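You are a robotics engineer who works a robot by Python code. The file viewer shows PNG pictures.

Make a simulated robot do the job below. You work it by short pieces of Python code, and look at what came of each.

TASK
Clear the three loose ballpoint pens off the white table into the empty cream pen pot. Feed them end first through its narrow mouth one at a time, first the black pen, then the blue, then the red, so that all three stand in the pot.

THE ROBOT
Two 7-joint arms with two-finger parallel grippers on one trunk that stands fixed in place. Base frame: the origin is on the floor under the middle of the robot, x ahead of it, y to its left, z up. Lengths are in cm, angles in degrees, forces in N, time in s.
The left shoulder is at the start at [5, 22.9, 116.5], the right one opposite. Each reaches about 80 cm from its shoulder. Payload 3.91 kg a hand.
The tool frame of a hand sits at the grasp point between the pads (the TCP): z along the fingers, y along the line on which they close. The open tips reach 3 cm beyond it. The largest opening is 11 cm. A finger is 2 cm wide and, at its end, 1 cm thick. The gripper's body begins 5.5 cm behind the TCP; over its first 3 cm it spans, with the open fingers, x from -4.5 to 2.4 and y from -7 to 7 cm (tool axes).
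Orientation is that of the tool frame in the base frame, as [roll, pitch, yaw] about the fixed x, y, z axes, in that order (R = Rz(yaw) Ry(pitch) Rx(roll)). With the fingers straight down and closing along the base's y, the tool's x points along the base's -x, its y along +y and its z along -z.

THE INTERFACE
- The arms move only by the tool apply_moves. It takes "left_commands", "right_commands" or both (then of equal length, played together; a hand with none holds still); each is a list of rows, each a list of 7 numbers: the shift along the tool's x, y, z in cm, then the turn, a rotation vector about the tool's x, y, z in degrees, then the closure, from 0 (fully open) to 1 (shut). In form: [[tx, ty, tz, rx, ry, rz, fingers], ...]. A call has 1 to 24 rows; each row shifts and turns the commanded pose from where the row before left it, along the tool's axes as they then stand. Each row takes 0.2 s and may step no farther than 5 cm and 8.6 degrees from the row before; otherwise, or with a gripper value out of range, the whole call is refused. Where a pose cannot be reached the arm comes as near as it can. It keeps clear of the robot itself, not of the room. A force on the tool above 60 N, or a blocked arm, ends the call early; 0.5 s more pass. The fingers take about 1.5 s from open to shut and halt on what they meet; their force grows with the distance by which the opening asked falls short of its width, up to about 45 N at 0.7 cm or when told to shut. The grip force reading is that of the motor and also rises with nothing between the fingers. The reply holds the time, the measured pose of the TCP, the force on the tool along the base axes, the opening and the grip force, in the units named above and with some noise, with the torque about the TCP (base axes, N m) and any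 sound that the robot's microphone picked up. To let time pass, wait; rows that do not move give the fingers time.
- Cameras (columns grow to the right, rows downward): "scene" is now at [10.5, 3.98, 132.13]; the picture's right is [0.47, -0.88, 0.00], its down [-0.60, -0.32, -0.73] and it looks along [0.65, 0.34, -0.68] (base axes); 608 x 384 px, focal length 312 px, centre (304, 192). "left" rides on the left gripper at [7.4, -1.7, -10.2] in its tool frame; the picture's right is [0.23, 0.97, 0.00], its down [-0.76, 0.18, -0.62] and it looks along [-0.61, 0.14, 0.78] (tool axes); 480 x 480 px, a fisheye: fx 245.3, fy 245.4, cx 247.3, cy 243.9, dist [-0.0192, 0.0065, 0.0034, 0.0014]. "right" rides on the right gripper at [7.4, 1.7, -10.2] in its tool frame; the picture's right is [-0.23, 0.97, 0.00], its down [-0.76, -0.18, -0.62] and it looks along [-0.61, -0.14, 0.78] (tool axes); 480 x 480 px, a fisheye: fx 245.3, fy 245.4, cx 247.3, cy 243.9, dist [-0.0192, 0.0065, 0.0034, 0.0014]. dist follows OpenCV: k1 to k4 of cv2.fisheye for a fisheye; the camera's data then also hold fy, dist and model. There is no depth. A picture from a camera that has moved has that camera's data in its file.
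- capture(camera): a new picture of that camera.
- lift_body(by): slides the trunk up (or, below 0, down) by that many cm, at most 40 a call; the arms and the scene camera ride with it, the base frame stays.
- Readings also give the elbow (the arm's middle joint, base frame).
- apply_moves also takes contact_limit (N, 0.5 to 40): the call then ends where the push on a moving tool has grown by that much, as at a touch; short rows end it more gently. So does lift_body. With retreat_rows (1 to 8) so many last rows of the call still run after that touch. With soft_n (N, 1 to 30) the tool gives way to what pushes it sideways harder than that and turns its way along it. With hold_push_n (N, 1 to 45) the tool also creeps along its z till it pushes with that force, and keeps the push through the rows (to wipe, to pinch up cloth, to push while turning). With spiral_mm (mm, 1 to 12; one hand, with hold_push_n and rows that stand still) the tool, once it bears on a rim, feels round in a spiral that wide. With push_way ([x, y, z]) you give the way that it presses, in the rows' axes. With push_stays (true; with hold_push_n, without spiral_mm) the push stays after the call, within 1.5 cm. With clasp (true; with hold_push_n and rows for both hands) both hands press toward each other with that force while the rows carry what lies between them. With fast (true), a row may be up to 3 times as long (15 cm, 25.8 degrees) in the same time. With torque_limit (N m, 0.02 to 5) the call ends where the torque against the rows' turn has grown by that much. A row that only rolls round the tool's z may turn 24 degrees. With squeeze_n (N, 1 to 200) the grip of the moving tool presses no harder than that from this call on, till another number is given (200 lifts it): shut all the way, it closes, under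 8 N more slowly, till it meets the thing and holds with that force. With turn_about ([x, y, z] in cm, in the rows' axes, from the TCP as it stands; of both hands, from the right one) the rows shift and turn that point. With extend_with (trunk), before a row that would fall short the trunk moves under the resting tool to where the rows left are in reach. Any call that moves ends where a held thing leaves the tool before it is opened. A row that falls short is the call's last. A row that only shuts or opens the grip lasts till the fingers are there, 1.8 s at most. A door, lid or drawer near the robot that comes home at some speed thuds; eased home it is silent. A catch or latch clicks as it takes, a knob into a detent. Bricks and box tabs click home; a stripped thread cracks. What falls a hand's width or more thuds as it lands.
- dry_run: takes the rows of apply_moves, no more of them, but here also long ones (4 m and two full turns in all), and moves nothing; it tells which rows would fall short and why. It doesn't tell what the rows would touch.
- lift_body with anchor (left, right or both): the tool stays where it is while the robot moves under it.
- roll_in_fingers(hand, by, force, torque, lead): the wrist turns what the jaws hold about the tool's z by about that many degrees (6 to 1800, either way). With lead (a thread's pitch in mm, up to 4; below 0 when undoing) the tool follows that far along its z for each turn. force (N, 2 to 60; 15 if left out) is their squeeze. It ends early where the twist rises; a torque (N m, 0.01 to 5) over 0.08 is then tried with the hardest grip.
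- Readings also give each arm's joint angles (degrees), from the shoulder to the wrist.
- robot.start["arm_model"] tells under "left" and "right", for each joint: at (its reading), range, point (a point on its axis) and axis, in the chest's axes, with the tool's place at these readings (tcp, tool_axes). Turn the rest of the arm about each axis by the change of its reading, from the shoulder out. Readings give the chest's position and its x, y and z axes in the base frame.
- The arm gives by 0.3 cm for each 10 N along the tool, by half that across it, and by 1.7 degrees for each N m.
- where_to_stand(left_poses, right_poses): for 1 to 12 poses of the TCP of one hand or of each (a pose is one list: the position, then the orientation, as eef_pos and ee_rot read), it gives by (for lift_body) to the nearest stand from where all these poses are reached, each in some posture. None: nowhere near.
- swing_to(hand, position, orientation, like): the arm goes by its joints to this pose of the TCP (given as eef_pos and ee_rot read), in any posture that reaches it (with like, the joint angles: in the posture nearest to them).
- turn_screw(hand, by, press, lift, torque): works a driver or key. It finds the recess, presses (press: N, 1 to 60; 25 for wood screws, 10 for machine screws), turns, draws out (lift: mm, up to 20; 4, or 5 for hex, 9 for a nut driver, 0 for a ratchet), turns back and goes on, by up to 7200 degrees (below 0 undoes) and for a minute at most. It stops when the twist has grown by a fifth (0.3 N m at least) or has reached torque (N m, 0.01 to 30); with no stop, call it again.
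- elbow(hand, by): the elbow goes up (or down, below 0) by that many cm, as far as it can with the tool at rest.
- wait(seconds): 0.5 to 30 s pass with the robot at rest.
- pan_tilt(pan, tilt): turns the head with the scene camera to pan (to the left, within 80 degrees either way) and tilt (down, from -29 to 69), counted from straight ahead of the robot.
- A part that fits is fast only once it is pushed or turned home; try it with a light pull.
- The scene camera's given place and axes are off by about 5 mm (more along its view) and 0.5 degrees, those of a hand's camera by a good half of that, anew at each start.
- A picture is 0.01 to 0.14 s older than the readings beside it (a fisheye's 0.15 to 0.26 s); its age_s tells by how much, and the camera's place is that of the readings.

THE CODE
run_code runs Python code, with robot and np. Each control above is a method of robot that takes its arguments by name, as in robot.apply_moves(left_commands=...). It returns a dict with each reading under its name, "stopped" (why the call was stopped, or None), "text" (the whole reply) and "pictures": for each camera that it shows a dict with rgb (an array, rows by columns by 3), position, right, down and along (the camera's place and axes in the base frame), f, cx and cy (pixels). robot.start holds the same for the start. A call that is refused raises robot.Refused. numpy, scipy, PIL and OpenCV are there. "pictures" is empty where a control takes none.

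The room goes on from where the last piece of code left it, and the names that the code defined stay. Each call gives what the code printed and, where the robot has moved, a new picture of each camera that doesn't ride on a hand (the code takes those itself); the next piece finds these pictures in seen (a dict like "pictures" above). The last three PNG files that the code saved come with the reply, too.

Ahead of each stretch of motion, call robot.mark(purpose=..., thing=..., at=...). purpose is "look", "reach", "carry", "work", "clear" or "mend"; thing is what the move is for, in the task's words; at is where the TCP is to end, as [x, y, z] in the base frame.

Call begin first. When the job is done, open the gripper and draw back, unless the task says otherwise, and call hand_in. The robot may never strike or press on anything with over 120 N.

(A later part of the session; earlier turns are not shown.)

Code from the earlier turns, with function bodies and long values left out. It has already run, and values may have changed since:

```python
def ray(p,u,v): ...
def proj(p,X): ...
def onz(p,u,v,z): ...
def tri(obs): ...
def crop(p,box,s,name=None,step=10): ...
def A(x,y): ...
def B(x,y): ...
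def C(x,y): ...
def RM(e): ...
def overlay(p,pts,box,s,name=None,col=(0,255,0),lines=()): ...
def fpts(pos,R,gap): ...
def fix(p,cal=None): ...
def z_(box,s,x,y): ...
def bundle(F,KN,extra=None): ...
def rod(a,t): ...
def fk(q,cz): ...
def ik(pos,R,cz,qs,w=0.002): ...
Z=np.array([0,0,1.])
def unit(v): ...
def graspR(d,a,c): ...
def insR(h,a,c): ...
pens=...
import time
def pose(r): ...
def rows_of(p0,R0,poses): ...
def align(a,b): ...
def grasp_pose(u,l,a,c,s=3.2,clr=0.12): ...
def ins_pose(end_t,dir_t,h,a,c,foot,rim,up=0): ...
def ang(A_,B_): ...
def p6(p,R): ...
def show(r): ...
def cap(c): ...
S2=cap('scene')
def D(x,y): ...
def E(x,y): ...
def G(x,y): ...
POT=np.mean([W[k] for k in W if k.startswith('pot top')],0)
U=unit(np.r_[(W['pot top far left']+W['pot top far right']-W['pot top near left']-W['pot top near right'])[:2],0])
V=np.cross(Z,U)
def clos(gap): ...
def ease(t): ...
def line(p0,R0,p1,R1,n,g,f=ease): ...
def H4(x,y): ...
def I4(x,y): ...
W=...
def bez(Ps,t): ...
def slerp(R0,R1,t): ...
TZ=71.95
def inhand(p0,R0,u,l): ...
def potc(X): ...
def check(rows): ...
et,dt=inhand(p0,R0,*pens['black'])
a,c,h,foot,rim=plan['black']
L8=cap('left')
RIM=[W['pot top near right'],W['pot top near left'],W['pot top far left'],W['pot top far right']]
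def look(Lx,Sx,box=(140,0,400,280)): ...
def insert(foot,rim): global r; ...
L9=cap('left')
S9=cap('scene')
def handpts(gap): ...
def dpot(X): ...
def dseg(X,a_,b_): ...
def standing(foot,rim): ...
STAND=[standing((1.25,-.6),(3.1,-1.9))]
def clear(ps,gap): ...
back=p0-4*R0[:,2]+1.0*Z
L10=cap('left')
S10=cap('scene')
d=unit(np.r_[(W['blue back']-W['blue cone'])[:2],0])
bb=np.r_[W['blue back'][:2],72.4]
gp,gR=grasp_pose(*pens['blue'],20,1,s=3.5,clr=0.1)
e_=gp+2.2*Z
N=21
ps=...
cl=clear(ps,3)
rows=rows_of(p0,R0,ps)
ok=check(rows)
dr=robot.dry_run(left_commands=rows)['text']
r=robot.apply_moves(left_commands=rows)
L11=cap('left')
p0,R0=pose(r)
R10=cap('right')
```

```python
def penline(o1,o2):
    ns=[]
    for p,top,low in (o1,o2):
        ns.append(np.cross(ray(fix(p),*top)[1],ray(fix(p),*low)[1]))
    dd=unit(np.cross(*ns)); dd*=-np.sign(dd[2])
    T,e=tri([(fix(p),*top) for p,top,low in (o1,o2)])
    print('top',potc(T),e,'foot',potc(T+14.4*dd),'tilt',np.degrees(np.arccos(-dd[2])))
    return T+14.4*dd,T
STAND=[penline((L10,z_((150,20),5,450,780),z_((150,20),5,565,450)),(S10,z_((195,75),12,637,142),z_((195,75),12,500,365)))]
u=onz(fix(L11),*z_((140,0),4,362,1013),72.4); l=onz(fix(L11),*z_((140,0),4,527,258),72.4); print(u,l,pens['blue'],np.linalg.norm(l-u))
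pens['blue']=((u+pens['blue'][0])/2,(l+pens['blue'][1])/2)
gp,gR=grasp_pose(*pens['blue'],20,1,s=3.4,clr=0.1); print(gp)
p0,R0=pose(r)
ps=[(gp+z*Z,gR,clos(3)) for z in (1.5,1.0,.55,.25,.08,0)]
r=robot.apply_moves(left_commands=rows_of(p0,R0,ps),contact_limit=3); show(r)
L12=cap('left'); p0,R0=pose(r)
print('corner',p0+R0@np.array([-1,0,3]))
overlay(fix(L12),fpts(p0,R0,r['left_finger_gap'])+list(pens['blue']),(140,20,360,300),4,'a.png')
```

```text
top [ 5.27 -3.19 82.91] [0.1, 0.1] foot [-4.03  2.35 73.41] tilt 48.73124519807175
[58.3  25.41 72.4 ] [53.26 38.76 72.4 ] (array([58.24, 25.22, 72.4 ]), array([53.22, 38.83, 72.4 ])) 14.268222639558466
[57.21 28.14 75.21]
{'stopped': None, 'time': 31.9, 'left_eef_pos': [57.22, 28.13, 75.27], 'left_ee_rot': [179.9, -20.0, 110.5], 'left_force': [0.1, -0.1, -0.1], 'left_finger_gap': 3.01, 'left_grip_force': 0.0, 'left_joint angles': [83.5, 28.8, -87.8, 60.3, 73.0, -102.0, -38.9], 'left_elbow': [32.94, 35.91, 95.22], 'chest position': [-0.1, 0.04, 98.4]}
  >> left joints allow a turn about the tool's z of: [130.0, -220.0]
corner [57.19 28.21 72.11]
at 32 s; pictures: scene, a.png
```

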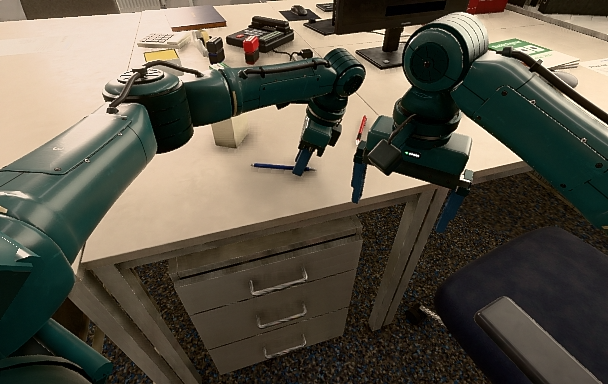

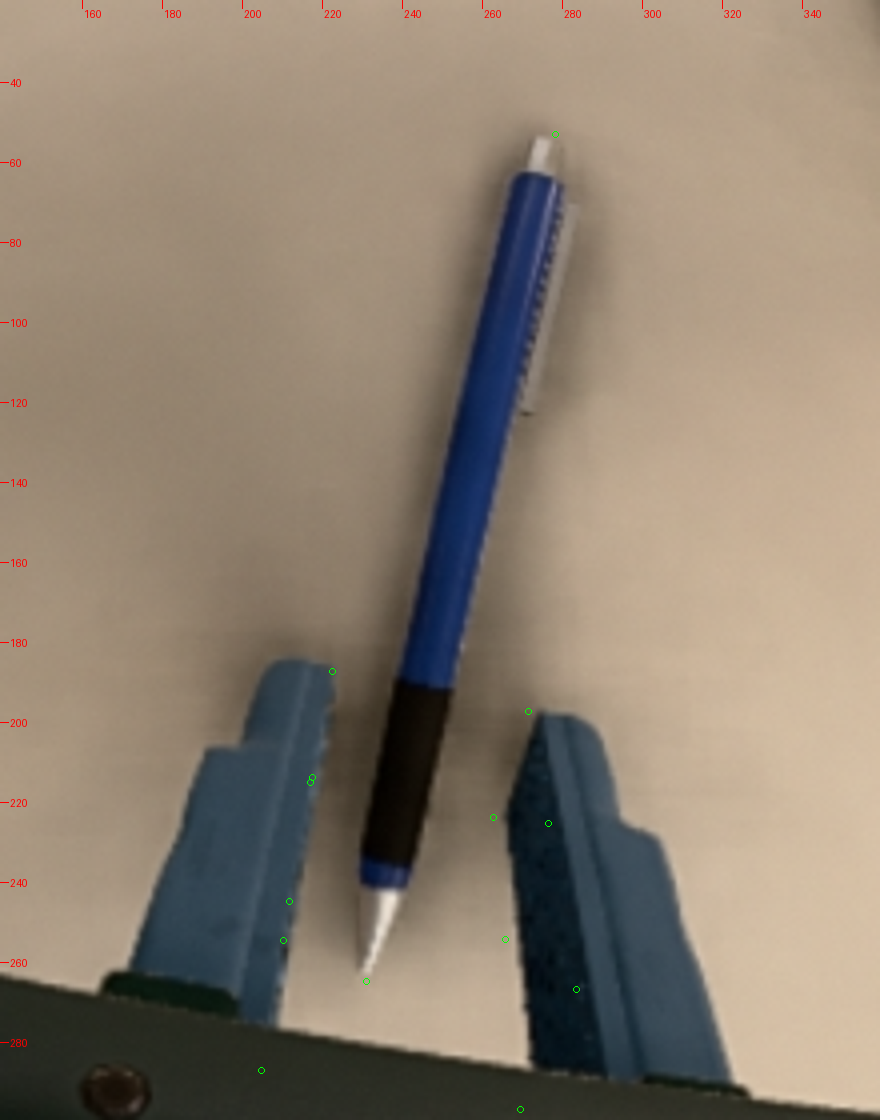

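```python
r=robot.apply_moves(left_commands=[[0,0,0,0,0,0,1]],squeeze_n=20); show(r)
assert 0.55<r['left_finger_gap']<1.3
L13=cap('left')
STAND=[(np.r_[POT[:2],72.4]-3.3*U+2.0*V,STAND[0][1])]
p0,R0=pose(r)
et,dt=inhand(p0,R0,*pens['blue']); print(et,dt)
a,c,h,foot,rim=20,1,-15,(2.1,1.0),(2.65,1.3)
hp,hR=ins_pose(et,dt,h,a,c,foot,rim,11.5); hp=hp-1.0*U-0.6*V
N=22
ps=[(bez([p0,p0+22*Z,hp+4*Z+np.array([-7,-4,0]),hp],ease(t)),slerp(R0,hR,ease(np.clip((t-.12)/.88,0,1))),1) for t in np.arange(1,N+1)/N]
ps.append(ps[-1])
def penclear(ps):
    out=[]
    for p,R,g in ps:
        X=p+np.array([et-s*dt for s in np.linspace(0,14.4,25)])@R.T
        out.append([dpot(X)-.5,min(dseg(X,*s) for s in STAND)-.5,X[:,2].min()-TZ])
    return np.array(out)
pc=penclear(ps); cl=clear(ps,1); print(pc.min(0),cl.min(0)); print(np.array([potc(p+R@et) for p,R,g in ps])[::2])
rows=rows_of(p0,R0,ps); ok=check(rows); dr=robot.dry_run(left_commands=rows)['text']; print(dr)
assert ok and 'every row' in dr and pc[:,:2].min()>2 and cl[:,:2].min()>2
robot.mark(purpose='carry',thing='blue pen',at=[float(x) for x in ins_pose(et,dt,h,a,c,foot,rim,0)[0]])
r=robot.apply_moves(left_commands=rows); show(r)
L14=cap('left');S14=cap('scene'); look(L14,S14)
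```

```text
{'stopped': None, 'time': 33.7, 'left_eef_pos': [57.23, 28.13, 75.27], 'left_ee_rot': [179.9, -20.0, 110.3], 'left_force': [-0.5, 0.1, -0.3], 'left_finger_gap': 0.7, 'left_grip_force': 32.1, 'left_joint angles': [83.5, 28.8, -87.8, 60.3, 73.0, -102.0, -38.9], 'left_elbow': [32.94, 35.91, 95.22], 'chest position': [-0.1, 0.04, 98.4]}
  >> left joints allow a turn about the tool's z of: [130.0, -220.0]
[9.72 0.   6.59] [0.94 0.   0.34]
[2.77 3.49 0.84] [12.36 10.95  0.55]
[[-8.97 -8.36 72.79]
 [-8.98 -8.22 75.58]
 [-9.22 -7.65 79.4 ]
 [-9.58 -6.34 82.86]
 [-9.69 -4.33 85.21]
 [-9.12 -2.06 86.23]
 [-7.64 -0.09 86.16]
 [-5.31  1.13 85.5 ]
 [-2.53  1.49 84.71]
 [ 0.04  1.24 84.09]
 [ 1.64  0.88 83.76]
 [ 1.87  0.82 83.72]]
max step [2.68 7.88] 23
every row is in reach
{'stopped': None, 'time': 38.5, 'left_eef_pos': [59.66, 51.52, 95.37], 'left_ee_rot': [-171.1, 67.3, 173.2], 'left_force': [0.6, 0.0, 0.4], 'left_finger_gap': 0.7, 'left_grip_force': 31.9, 'left_joint angles': [70.7, 76.5, -57.2, 75.1, 111.7, -39.8, -28.0], 'left_elbow': [13.55, 52.87, 96.54], 'chest position': [-0.1, 0.04, 98.39]}
  >> left joints allow a turn about the tool's z of: [140.0, -200.0]
at 38 s; pictures: scene, a.png, b.png
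```

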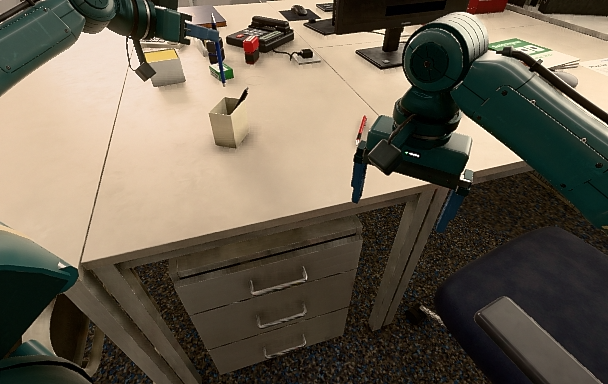

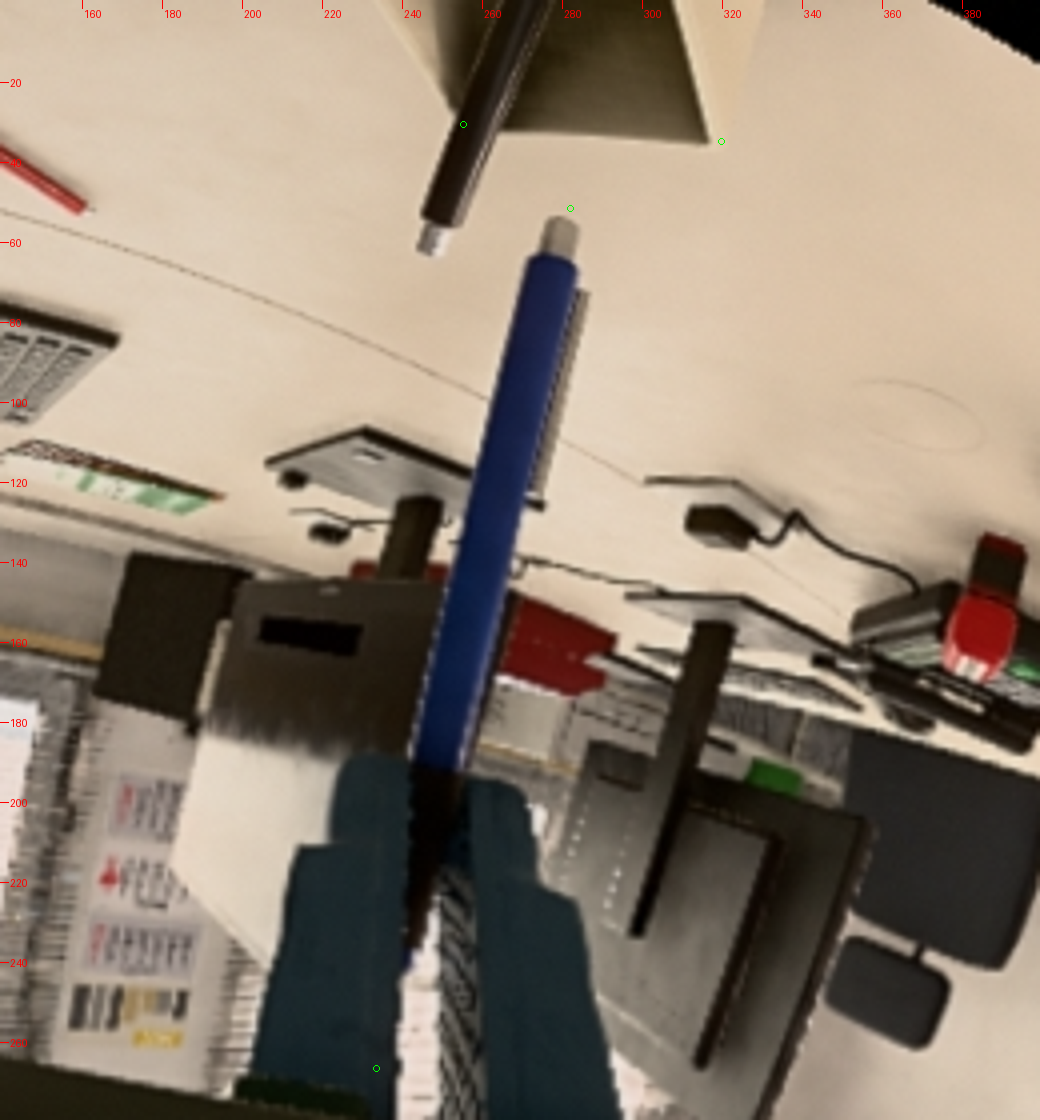

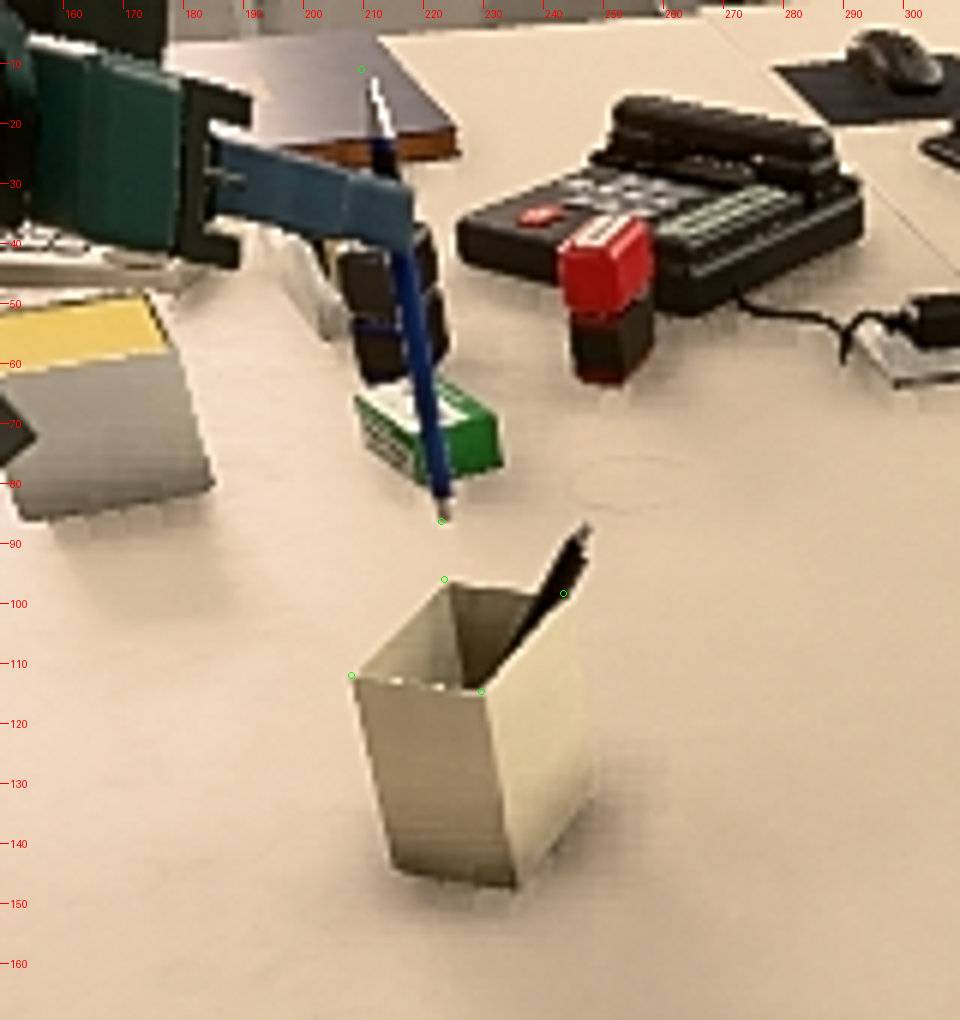

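```python
et=et-0.15*dt; et[1]=-0.12
foot,rim=(2.15,1.05),(2.75,1.42)
def insert(foot,rim):
    global r
    p0,R0=pose(r)
    p1,R1=ins_pose(et,dt,h,a,c,foot,rim,1.3)
    ps=line(p0,R0,p1,R1,9,1)
    ps2=[(*ins_pose(et,dt,h,a,c,foot,rim,u),1) for u in (1.0,.7,.5,.35,.2,.05,-.1,-.25,-.4)]
    cl=clear(ps+ps2,1); pc=penclear(ps+ps2); print(cl.min(0),pc.min(0))
    assert cl.min()>.6 and pc[:,1].min()>.2
    r=robot.apply_moves(left_commands=rows_of(p0,R0,ps)); show(r)
    if r['stopped']: return
    p0,R0=pose(r); print('end',potc(p0+R0@et))
    r=robot.apply_moves(left_commands=rows_of((p0+p1)/2,slerp(R0,R1,.5),ps2),contact_limit=2); show(r)
    p0,R0=pose(r); print('end',potc(p0+R0@et),'at rim',potc(p0+R0@(et-8.2*dt)))
insert(foot,rim)
L15=cap('left');S15=cap('scene'); look(L15,S15)
```

```text
[0.61 2.15 4.96] [-0.5   0.93 -0.1 ]
{'stopped': None, 'time': 40.5, 'left_eef_pos': [60.33, 51.91, 84.71], 'left_ee_rot': [-169.3, 67.1, 175.4], 'left_force': [-0.4, -0.2, -1.1], 'left_finger_gap': 0.7, 'left_grip_force': 32.1, 'left_joint angles': [54.1, 74.3, -54.5, 72.0, 125.2, -29.0, -44.3], 'left_elbow': [13.75, 52.47, 93.66], 'chest position': [-0.1, 0.05, 98.39]}
  >> left joints allow a turn about the tool's z of: [130.0, -240.0]
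end [ 2.39  1.03 73.4 ]
{'stopped': "stopped in row 8 (left hand): the force on the tool changed by as much as was asked; the commanded pose now lies on the row's line, as far along as the tool got", 'time': 42.6, 'left_eef_pos': [60.15, 51.96, 83.68], 'left_ee_rot': [-169.3, 67.4, 174.7], 'left_force': [0.1, 0.7, 0.6], 'left_finger_gap': 0.7, 'left_grip_force': 31.9, 'left_joint angles': [51.9, 73.9, -53.2, 71.6, 127.4, -28.7, -47.3], 'left_elbow': [13.81, 52.13, 92.89], 'chest position': [-0.11, 0.04, 98.39]}
  >> left joints allow a turn about the tool's z of: [130.0, -240.0]
  >> stopped in row 8 (left hand): the force on the tool changed by as much as was asked; the commanded pose now lies on the row's line, as far along as the tool got
end [ 2.26  1.07 72.38] at rim [ 2.82  1.44 80.55]
at 43 s; pictures: scene, a.png, b.png
```

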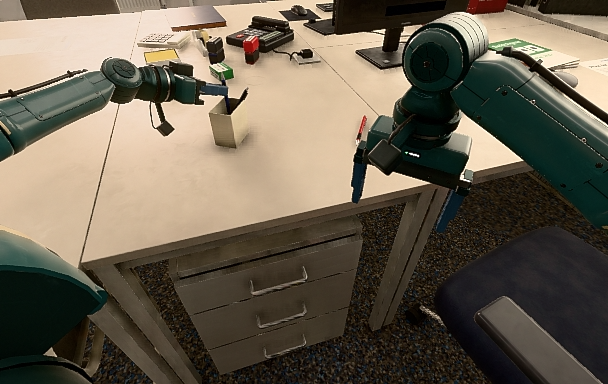

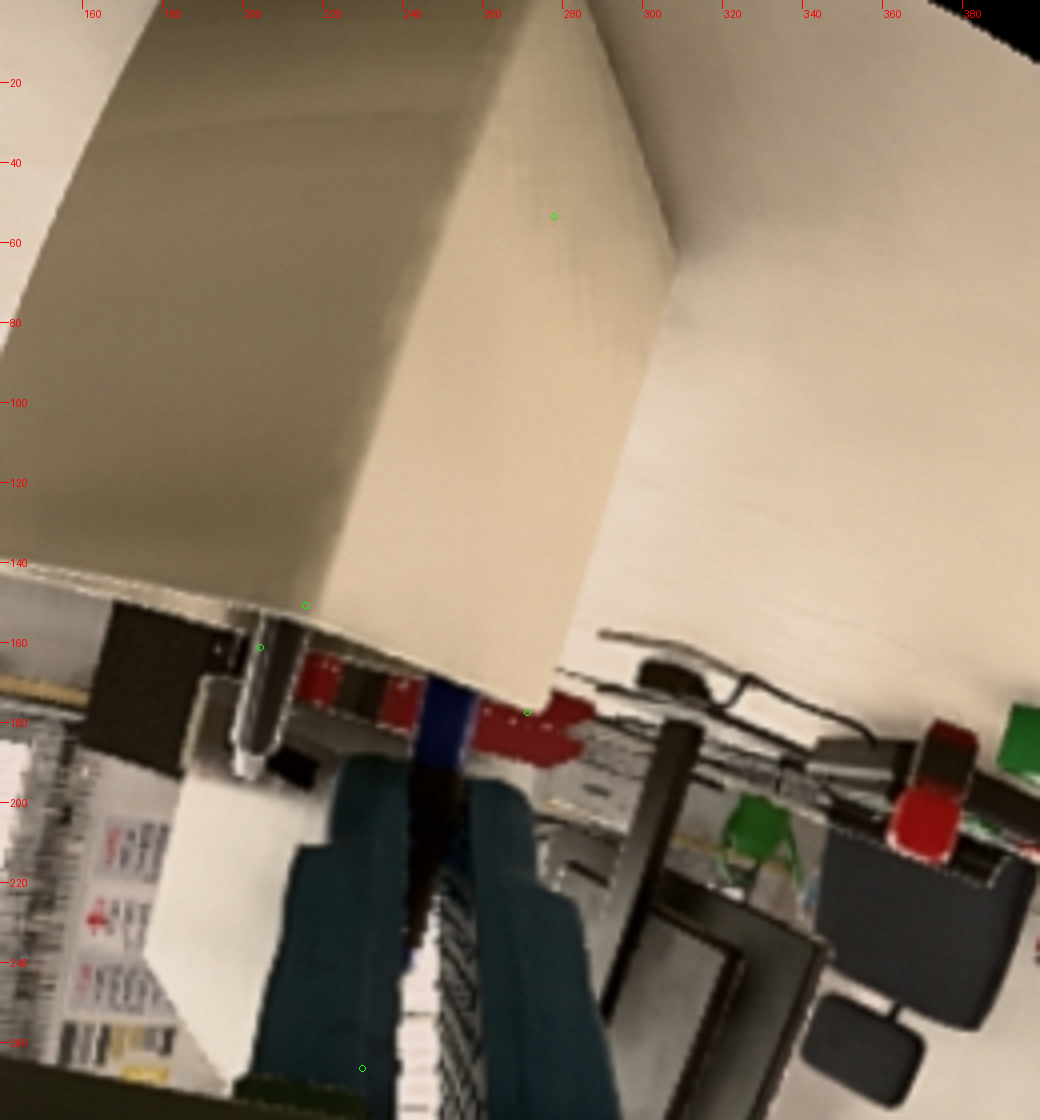

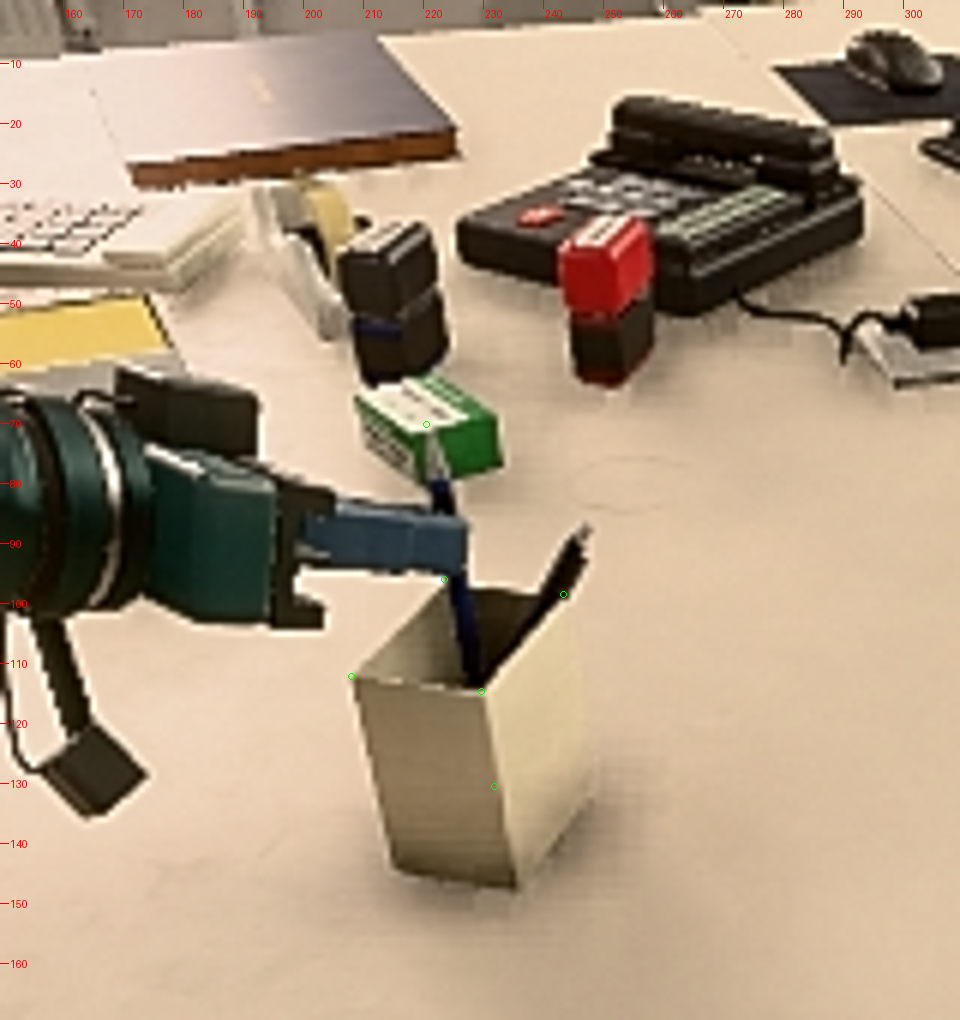

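```python
p0,R0=pose(r)
back=p0-4*R0[:,2]+2.0*Z
ps=[(p0,R0,clos(3))]+line(p0,R0,back,R0,4,clos(3))
print(clear(ps,3).min(0))
robot.mark(purpose='clear',thing='blue pen',at=[float(x) for x in back])
r=robot.apply_moves(left_commands=rows_of(p0,R0,ps)); show(r)
time.sleep(.5)
L16=cap('left');S16=cap('scene')
overlay(fix(L16),RIM,(130,20,350,220),5,'a.png')
overlay(fix(S16),RIM,(195,65,265,155),12,'b.png')
print(tri([(fix(L14),*z_((140,0),4,96,211)),(fix(S2),*G(1077,173)[1:])]),onz(fix(L14),*z_((140,0),4,96,211),72.45),onz(fix(L8),*z_((140,0),4,80,309),72.45))
```

```text
[1.18 2.17 5.41]
{'stopped': None, 'time': 44.5, 'left_eef_pos': [56.71, 52.79, 87.23], 'left_ee_rot': [-169.2, 67.2, 174.7], 'left_force': [0.0, -0.6, 0.1], 'left_finger_gap': 3.01, 'left_grip_force': 0.1, 'left_joint angles': [50.1, 82.4, -51.5, 79.0, 130.1, -29.4, -45.0], 'left_elbow': [10.6, 53.43, 95.57], 'chest position': [-0.1, 0.04, 98.39]}
  >> left joints allow a turn about the tool's z of: [130.0, -220.0]
(array([85.28, 24.09, 72.18]), [0.12, 0.12]) [84.52 24.62 72.45] [85.02 24.37 72.45]
at 44 s; pictures: scene, a.png, b.png
```

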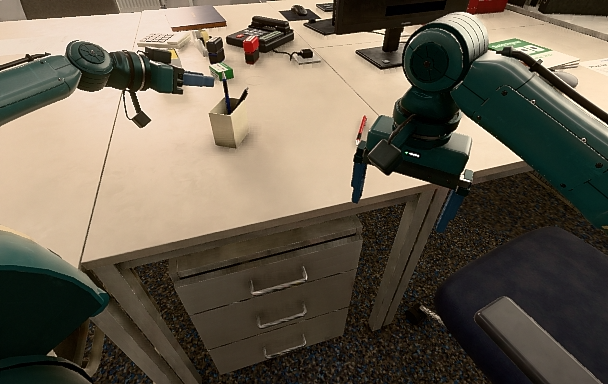

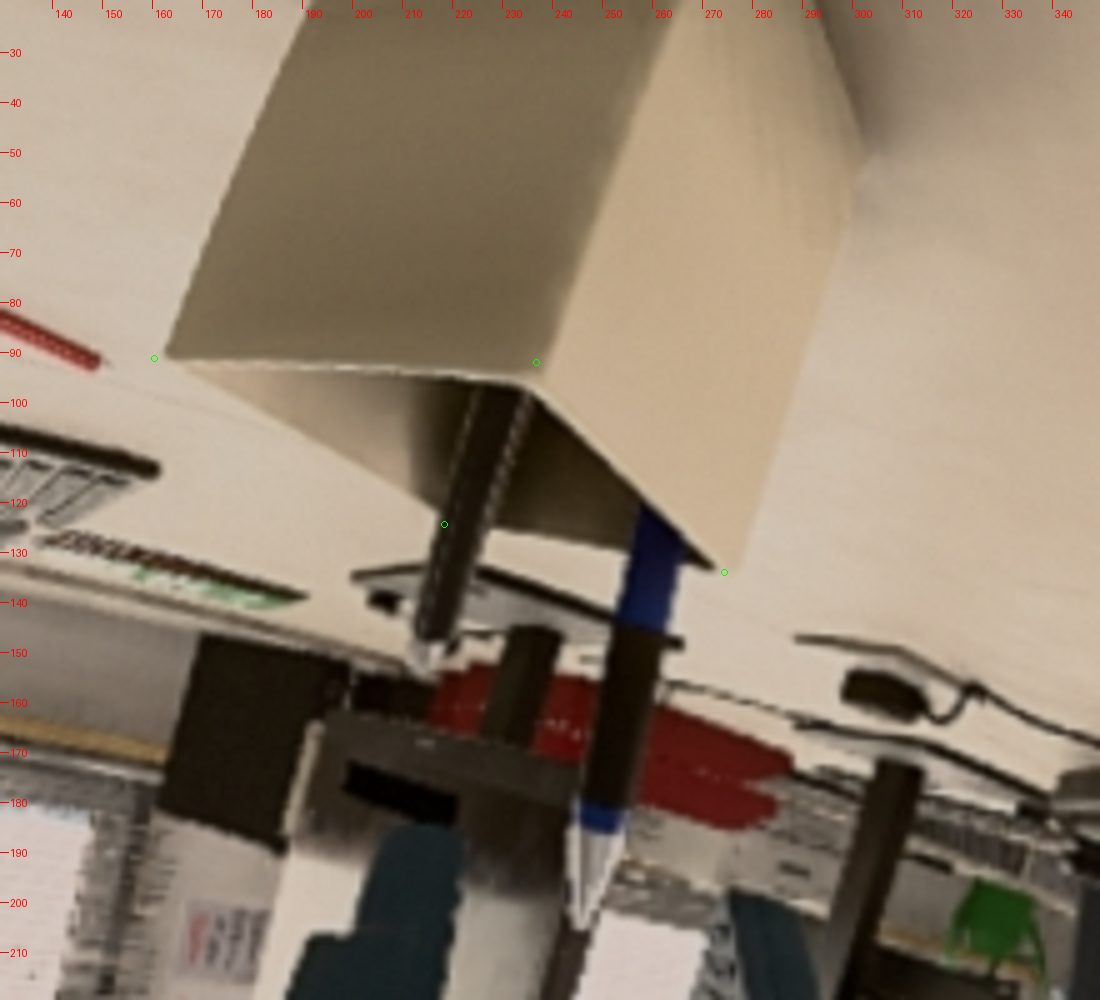

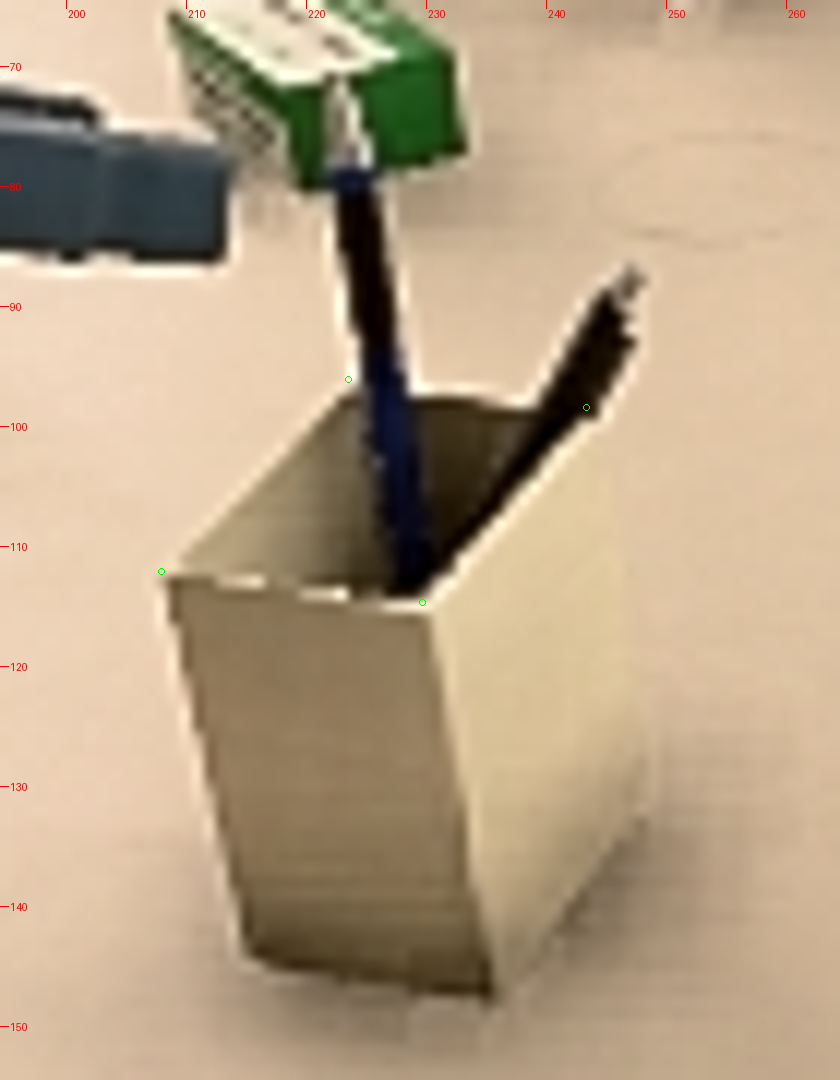

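```python
STAND.append(penline((L16,z_((130,20),5,581,927),z_((130,20),5,655,545)),(S16,z_((195,65),12,337,72),z_((195,65),12,408,560))))
d=unit(np.array([85.0,24.0,0])-np.r_[W['red cone'][:2],0]); u=np.r_[W['red cone'][:2],72.45]-1.75*d
pens['red']=(u,u+14.3*d); print(pens['red'])
p0,R0=pose(r)
foot,rim=(-2.15,-1.05),(-2.75,-1.42)
for a_ in (26,30,34):
  gp,gR=grasp_pose(*pens['red'],a_,-1,s=3.3,clr=0.06)
  e2,d2=inhand(gp,gR,*pens['red'])
  q,e=ik(gp,gR,98.4,np.array([75,10,-50,40,40,-65,24.])); print(a_,q.round(),e)
  for h_ in (40,55,70):
    ps=[(p0+np.array([0,-15,3]),slerp(R0,gR,.4),.7),(gp+3*Z,gR,.7),(gp,gR,.7),(gp+np.array([-3,2,12]),gR,1),(*ins_pose(e2,d2,h_,a_,-1,foot,rim,11.5),1),(*ins_pose(e2,d2,h_,a_,-1,foot,rim,-.4),1)]
    print('  ',h_,round(ang(gR,ps[-1][1])),clear(ps[-1:],3),ik(*ps[-1][:2],98.4,np.array([60,60,-50,90,20,-70,-110.]))[0].round(),robot.dry_run(left_commands=rows_of(p0,R0,ps))['text'])
```

```text
top [ 4.09  1.78 86.48] [0.07, 0.07] foot [ 1.99  1.11 72.25] tilt 8.804692322977536
(array([70.85, 21.19, 72.45]), array([84.87, 23.97, 72.45]))
26 [ 77.   6. -51.  23.  40. -68.  25.] 0.0012647753707752257
   40 161 [[0.85 4.88 9.08]] [ 49.  64. -55. 107.   6. -79. -97.] every row is in reach
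   55 150 [[0.88 4.3  9.02]] [ 54.  54. -56. 100.   1. -95. -93.] every row is in reach
   70 140 [[0.89 3.74 8.94]] [  58.   45.  -58.   89.   -2. -107.  -89.] every row is in reach
30 [ 73.  11. -52.  35.  37. -68.  31.] 9.70020577566126e-05
   40 161 [[0.92 5.02 9.37]] [  51.   64.  -54.  107.   11.  -80. -100.] every row is in reach
   55 150 [[0.97 4.44 9.35]] [ 55.  55. -55. 100.   6. -95. -95.] every row is in reach
   70 140 [[0.96 3.87 9.3 ]] [  59.   46.  -57.   89.    3. -107.  -90.] every row is in reach
34 [ 70.  14. -52.  44.  34. -67.  35.] 0.0003580207578939018
   40 161 [[1.01 5.09 9.44]] [  53.   64.  -54.  106.   17.  -81. -103.] every row is in reach
   55 150 [[1.07 4.57 9.41]] [ 56.  55. -54.  99.  11. -96. -97.] every row is in reach
   70 140 [[1.04 3.99 9.36]] [  60.   46.  -56.   89.    7. -107.  -91.] every row is in reach
at 44 s; pictures: scene
```

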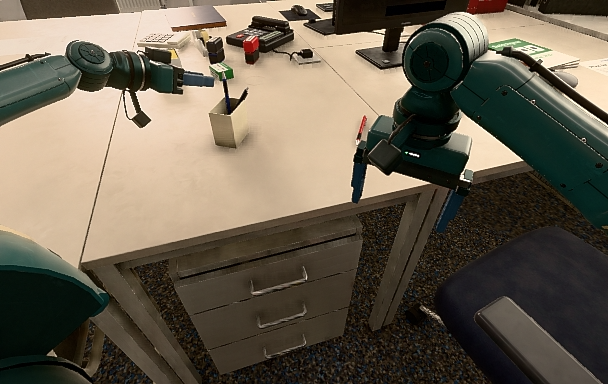

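```python
a,c,h=30,-1,55
gp,gR=grasp_pose(*pens['red'],a,c,s=3.3,clr=0.06); print(gp)
p0,R0=pose(r); e_=gp+2.2*Z; N=17
ps=[(bez([p0,p0+np.array([-7,-12,8]),e_+np.array([-5,0,12]),e_],ease(t)),slerp(R0,gR,ease(np.clip(t/.88,0,1))),clos(3)) for t in np.arange(1,N+1)/N]; ps.append(ps[-1])
cl=clear(ps,3); print(cl.min(0))
rows=rows_of(p0,R0,ps); ok=check(rows); dr=robot.dry_run(left_commands=rows)['text']; print(dr)
assert ok and 'every row' in dr and cl.min()>1.5
robot.mark(purpose='reach',thing='red pen',at=[float(x) for x in gp])
r=robot.apply_moves(left_commands=rows); show(r)
L17=cap('left'); S17=cap('scene'); p0,R0=pose(r)
overlay(fix(L17),fpts(p0,R0,r['left_finger_gap'])+list(pens['red']),(160,110,340,310),5,'a.png',lines=[pens['red']])
```

```text
[73.17 21.65 75.11]
[5.04 3.78 2.26]
max step [4.17 4.51] 18
every row is in reach
{'stopped': None, 'time': 48.5, 'left_eef_pos': [73.11, 21.76, 77.46], 'left_ee_rot': [180.0, 29.9, -168.5], 'left_force': [0.7, 0.4, 0.4], 'left_finger_gap': 3.01, 'left_grip_force': 0.0, 'left_joint angles': [78.4, 14.0, -66.0, 37.3, 50.1, -68.1, 34.4], 'left_elbow': [35.23, 28.78, 93.12], 'chest position': [0.03, 0.06, 98.32]}
  >> left joints allow a turn about the tool's z of: [210.0, -140.0]
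at 48 s; pictures: scene, a.png
```

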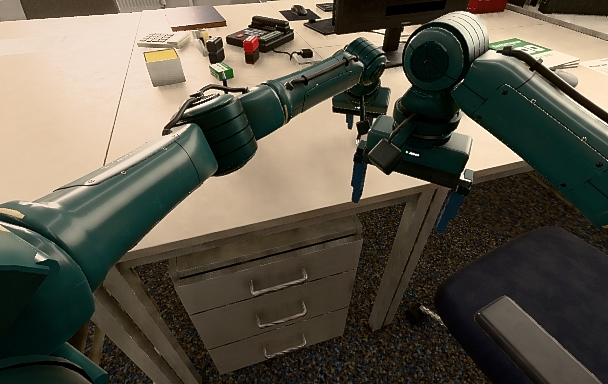

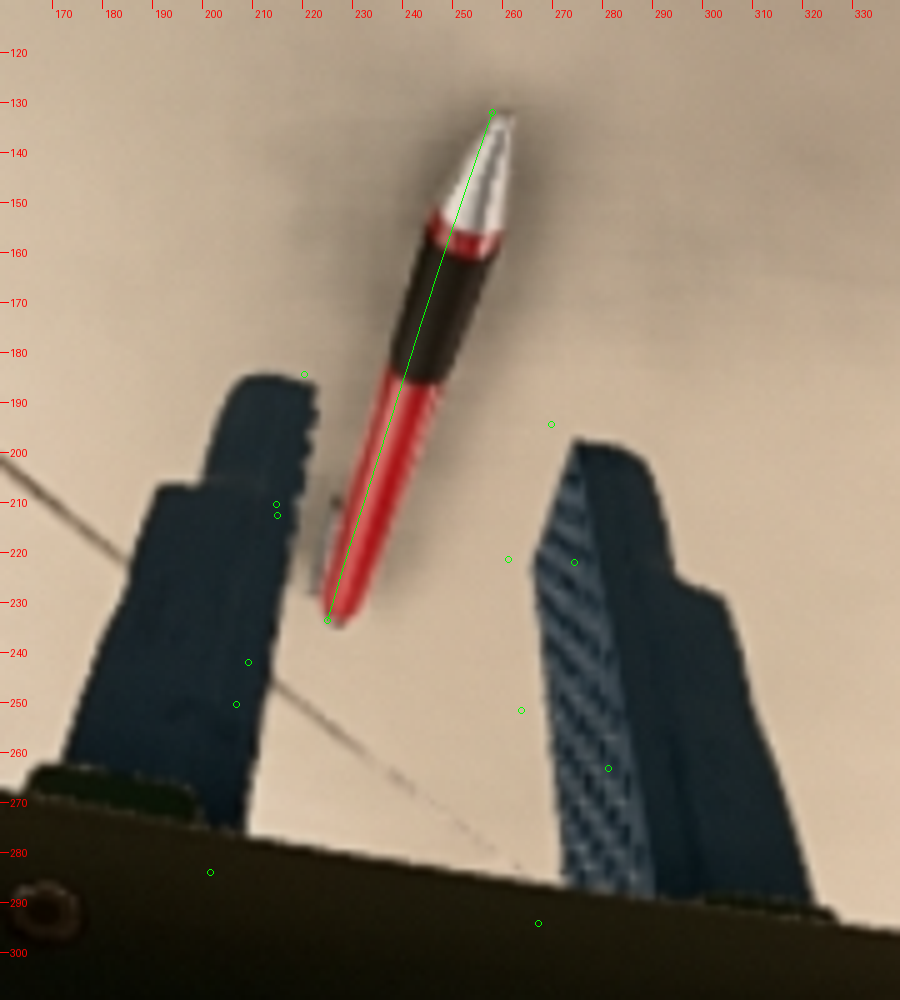

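```python
p0,R0=pose(r)
ps=[(gp+z*Z,gR,clos(3)) for z in (1.8,1.3,.8,.45,.2,.05,-.03)]
r=robot.apply_moves(left_commands=rows_of(p0,R0,ps),contact_limit=3); show(r)
L18=cap('left'); p0,R0=pose(r)
print('corner',p0+R0@np.array([1,0,3]))
overlay(fix(L18),fpts(p0,R0,r['left_finger_gap'])+list(pens['red']),(160,110,340,310),5,'a.png',lines=[pens['red']])
```

```text
{'stopped': None, 'time': 50.1, 'left_eef_pos': [73.23, 21.68, 75.1], 'left_ee_rot': [180.0, 29.9, -168.5], 'left_force': [-1.0, 0.1, 0.3], 'left_finger_gap': 3.01, 'left_grip_force': 0.1, 'left_joint angles': [76.6, 12.7, -66.0, 34.7, 49.3, -65.3, 34.0], 'left_elbow': [35.37, 27.9, 91.86], 'chest position': [0.03, 0.06, 98.32]}
  >> left joints allow a turn about the tool's z of: [210.0, -140.0]
corner [73.85 21.81 72.  ]
at 50 s; pictures: scene, a.png
```

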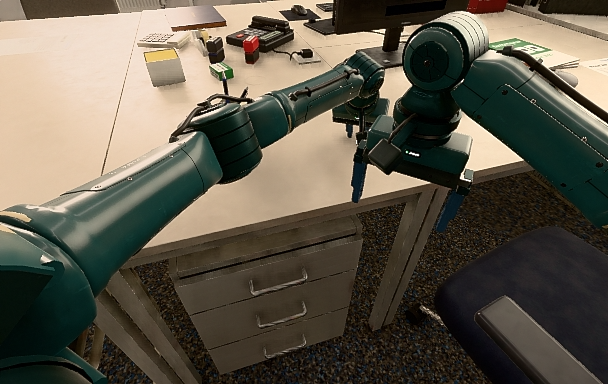

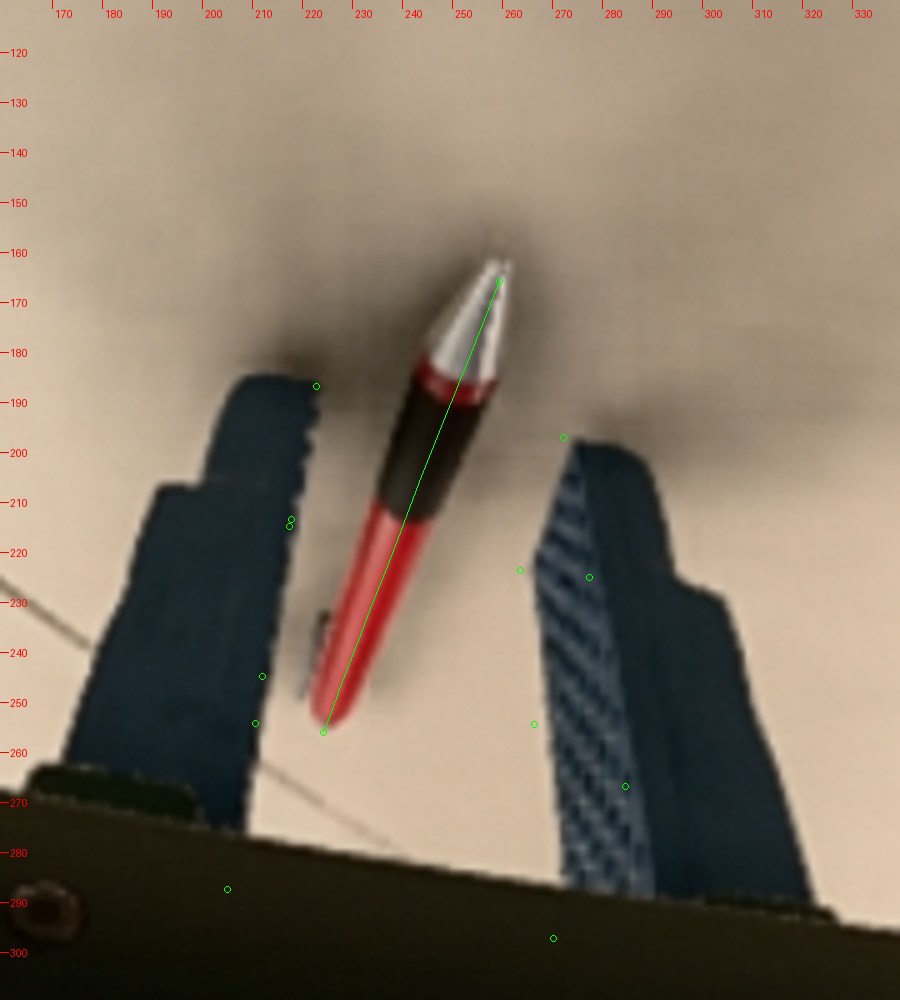

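```python
r=robot.apply_moves(left_commands=[[0,0,0,0,0,0,1]],squeeze_n=20); show(r)
assert 0.55<r['left_finger_gap']<1.3
L19=cap('left')
p0,R0=pose(r)
et,dt=inhand(p0,R0,*pens['red']); print(et,dt)
hp,hR=ins_pose(et,dt,h,a,c,foot,rim,11.5); hp=hp+0.8*U+0.5*V
inc=np.array([0,0,0,2.5,5,7.5]+[8.45]*14+[7.5,5.5,3.2,1.2]); fr=np.cumsum(inc)/inc.sum(); N=24
ps=[(bez([p0,p0+np.array([-4,0,22]),hp+np.array([3,-12,4]),hp],ease(t)),slerp(R0,hR,f),1) for t,f in zip(np.arange(1,N+1)/N,fr)]
pc=penclear(ps); cl=clear(ps,1); print(pc.min(0),cl.min(0)); print(np.array([np.r_[potc(p+R@et),p-19*R[:,2]] for p,R,g in ps])[1::2])
rows=rows_of(p0,R0,ps); ok=check(rows); dr=robot.dry_run(left_commands=rows)['text']; print(dr)
assert ok and 'every row' in dr and pc[:,:2].min()>2 and cl[:,:2].min()>2
robot.mark(purpose='carry',thing='red pen',at=[float(x) for x in ins_pose(et,dt,h,a,c,foot,rim,0)[0]])
r=robot.apply_moves(left_commands=rows); show(r)
L20=cap('left');S20=cap('scene'); look(L20,S20,(140,100,360,320))
p0,R0=pose(r); print(potc(p0+R0@et))
crop(L19,(140,100,360,320),4,'c.png',20)
```

```text
{'stopped': None, 'time': 51.8, 'left_eef_pos': [73.23, 21.67, 75.1], 'left_ee_rot': [-180.0, 29.8, -169.0], 'left_force': [0.0, 0.7, -0.1], 'left_finger_gap': 0.75, 'left_grip_force': 34.8, 'left_joint angles': [76.6, 12.8, -65.9, 34.9, 49.5, -65.2, 33.5], 'left_elbow': [35.17, 27.87, 91.67], 'chest position': [0.03, 0.06, 98.32]}
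  >> left joints allow a turn about the tool's z of: [210.0, -140.0]
[-8.98  0.    8.2 ] [-0.87  0.    0.5 ]
[2.76 5.28 0.83] [12.67  9.87  0.38]
[[ 18.48 -29.58  73.73  63.72  19.88  92.86]
 [ 17.74 -29.51  76.87  63.22  19.84  96.27]
 [ 16.27 -29.81  80.38  63.07  19.26 101.01]
 [ 13.97 -29.4   83.47  62.51  18.67 105.55]
 [ 11.11 -27.62  85.79  61.11  18.71 108.94]
 [  7.97 -24.51  87.    59.01  19.51 110.78]
 [  4.9  -20.32  87.15  56.46  21.03 111.04]
 [  2.21 -15.46  86.48  53.72  23.09 109.96]
 [  0.11 -10.42  85.43  51.04  25.44 108.01]
 [ -1.33  -5.73  84.44  48.57  27.77 105.72]
 [ -2.03  -2.29  83.88  46.74  29.7  103.94]
 [ -2.19  -1.07  83.71  46.12  30.49 103.33]]
max step [2.5  8.41] 24
every row is in reach
{'stopped': None, 'time': 57.1, 'left_eef_pos': [55.93, 44.73, 95.15], 'left_ee_rot': [176.5, -65.1, 58.2], 'left_force': [0.5, -0.1, -0.7], 'left_finger_gap': 0.75, 'left_grip_force': 35.3, 'left_joint angles': [107.8, 59.3, -104.7, 100.9, 34.0, -93.9, -85.5], 'left_elbow': [21.86, 48.58, 103.19], 'chest position': [0.12, -0.06, 98.54]}
  >> left joints allow a turn about the tool's z of: [100.0, -350.0]
[-2.23 -0.88 83.56]
at 57 s; pictures: scene, a.png, b.png, c.png
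```

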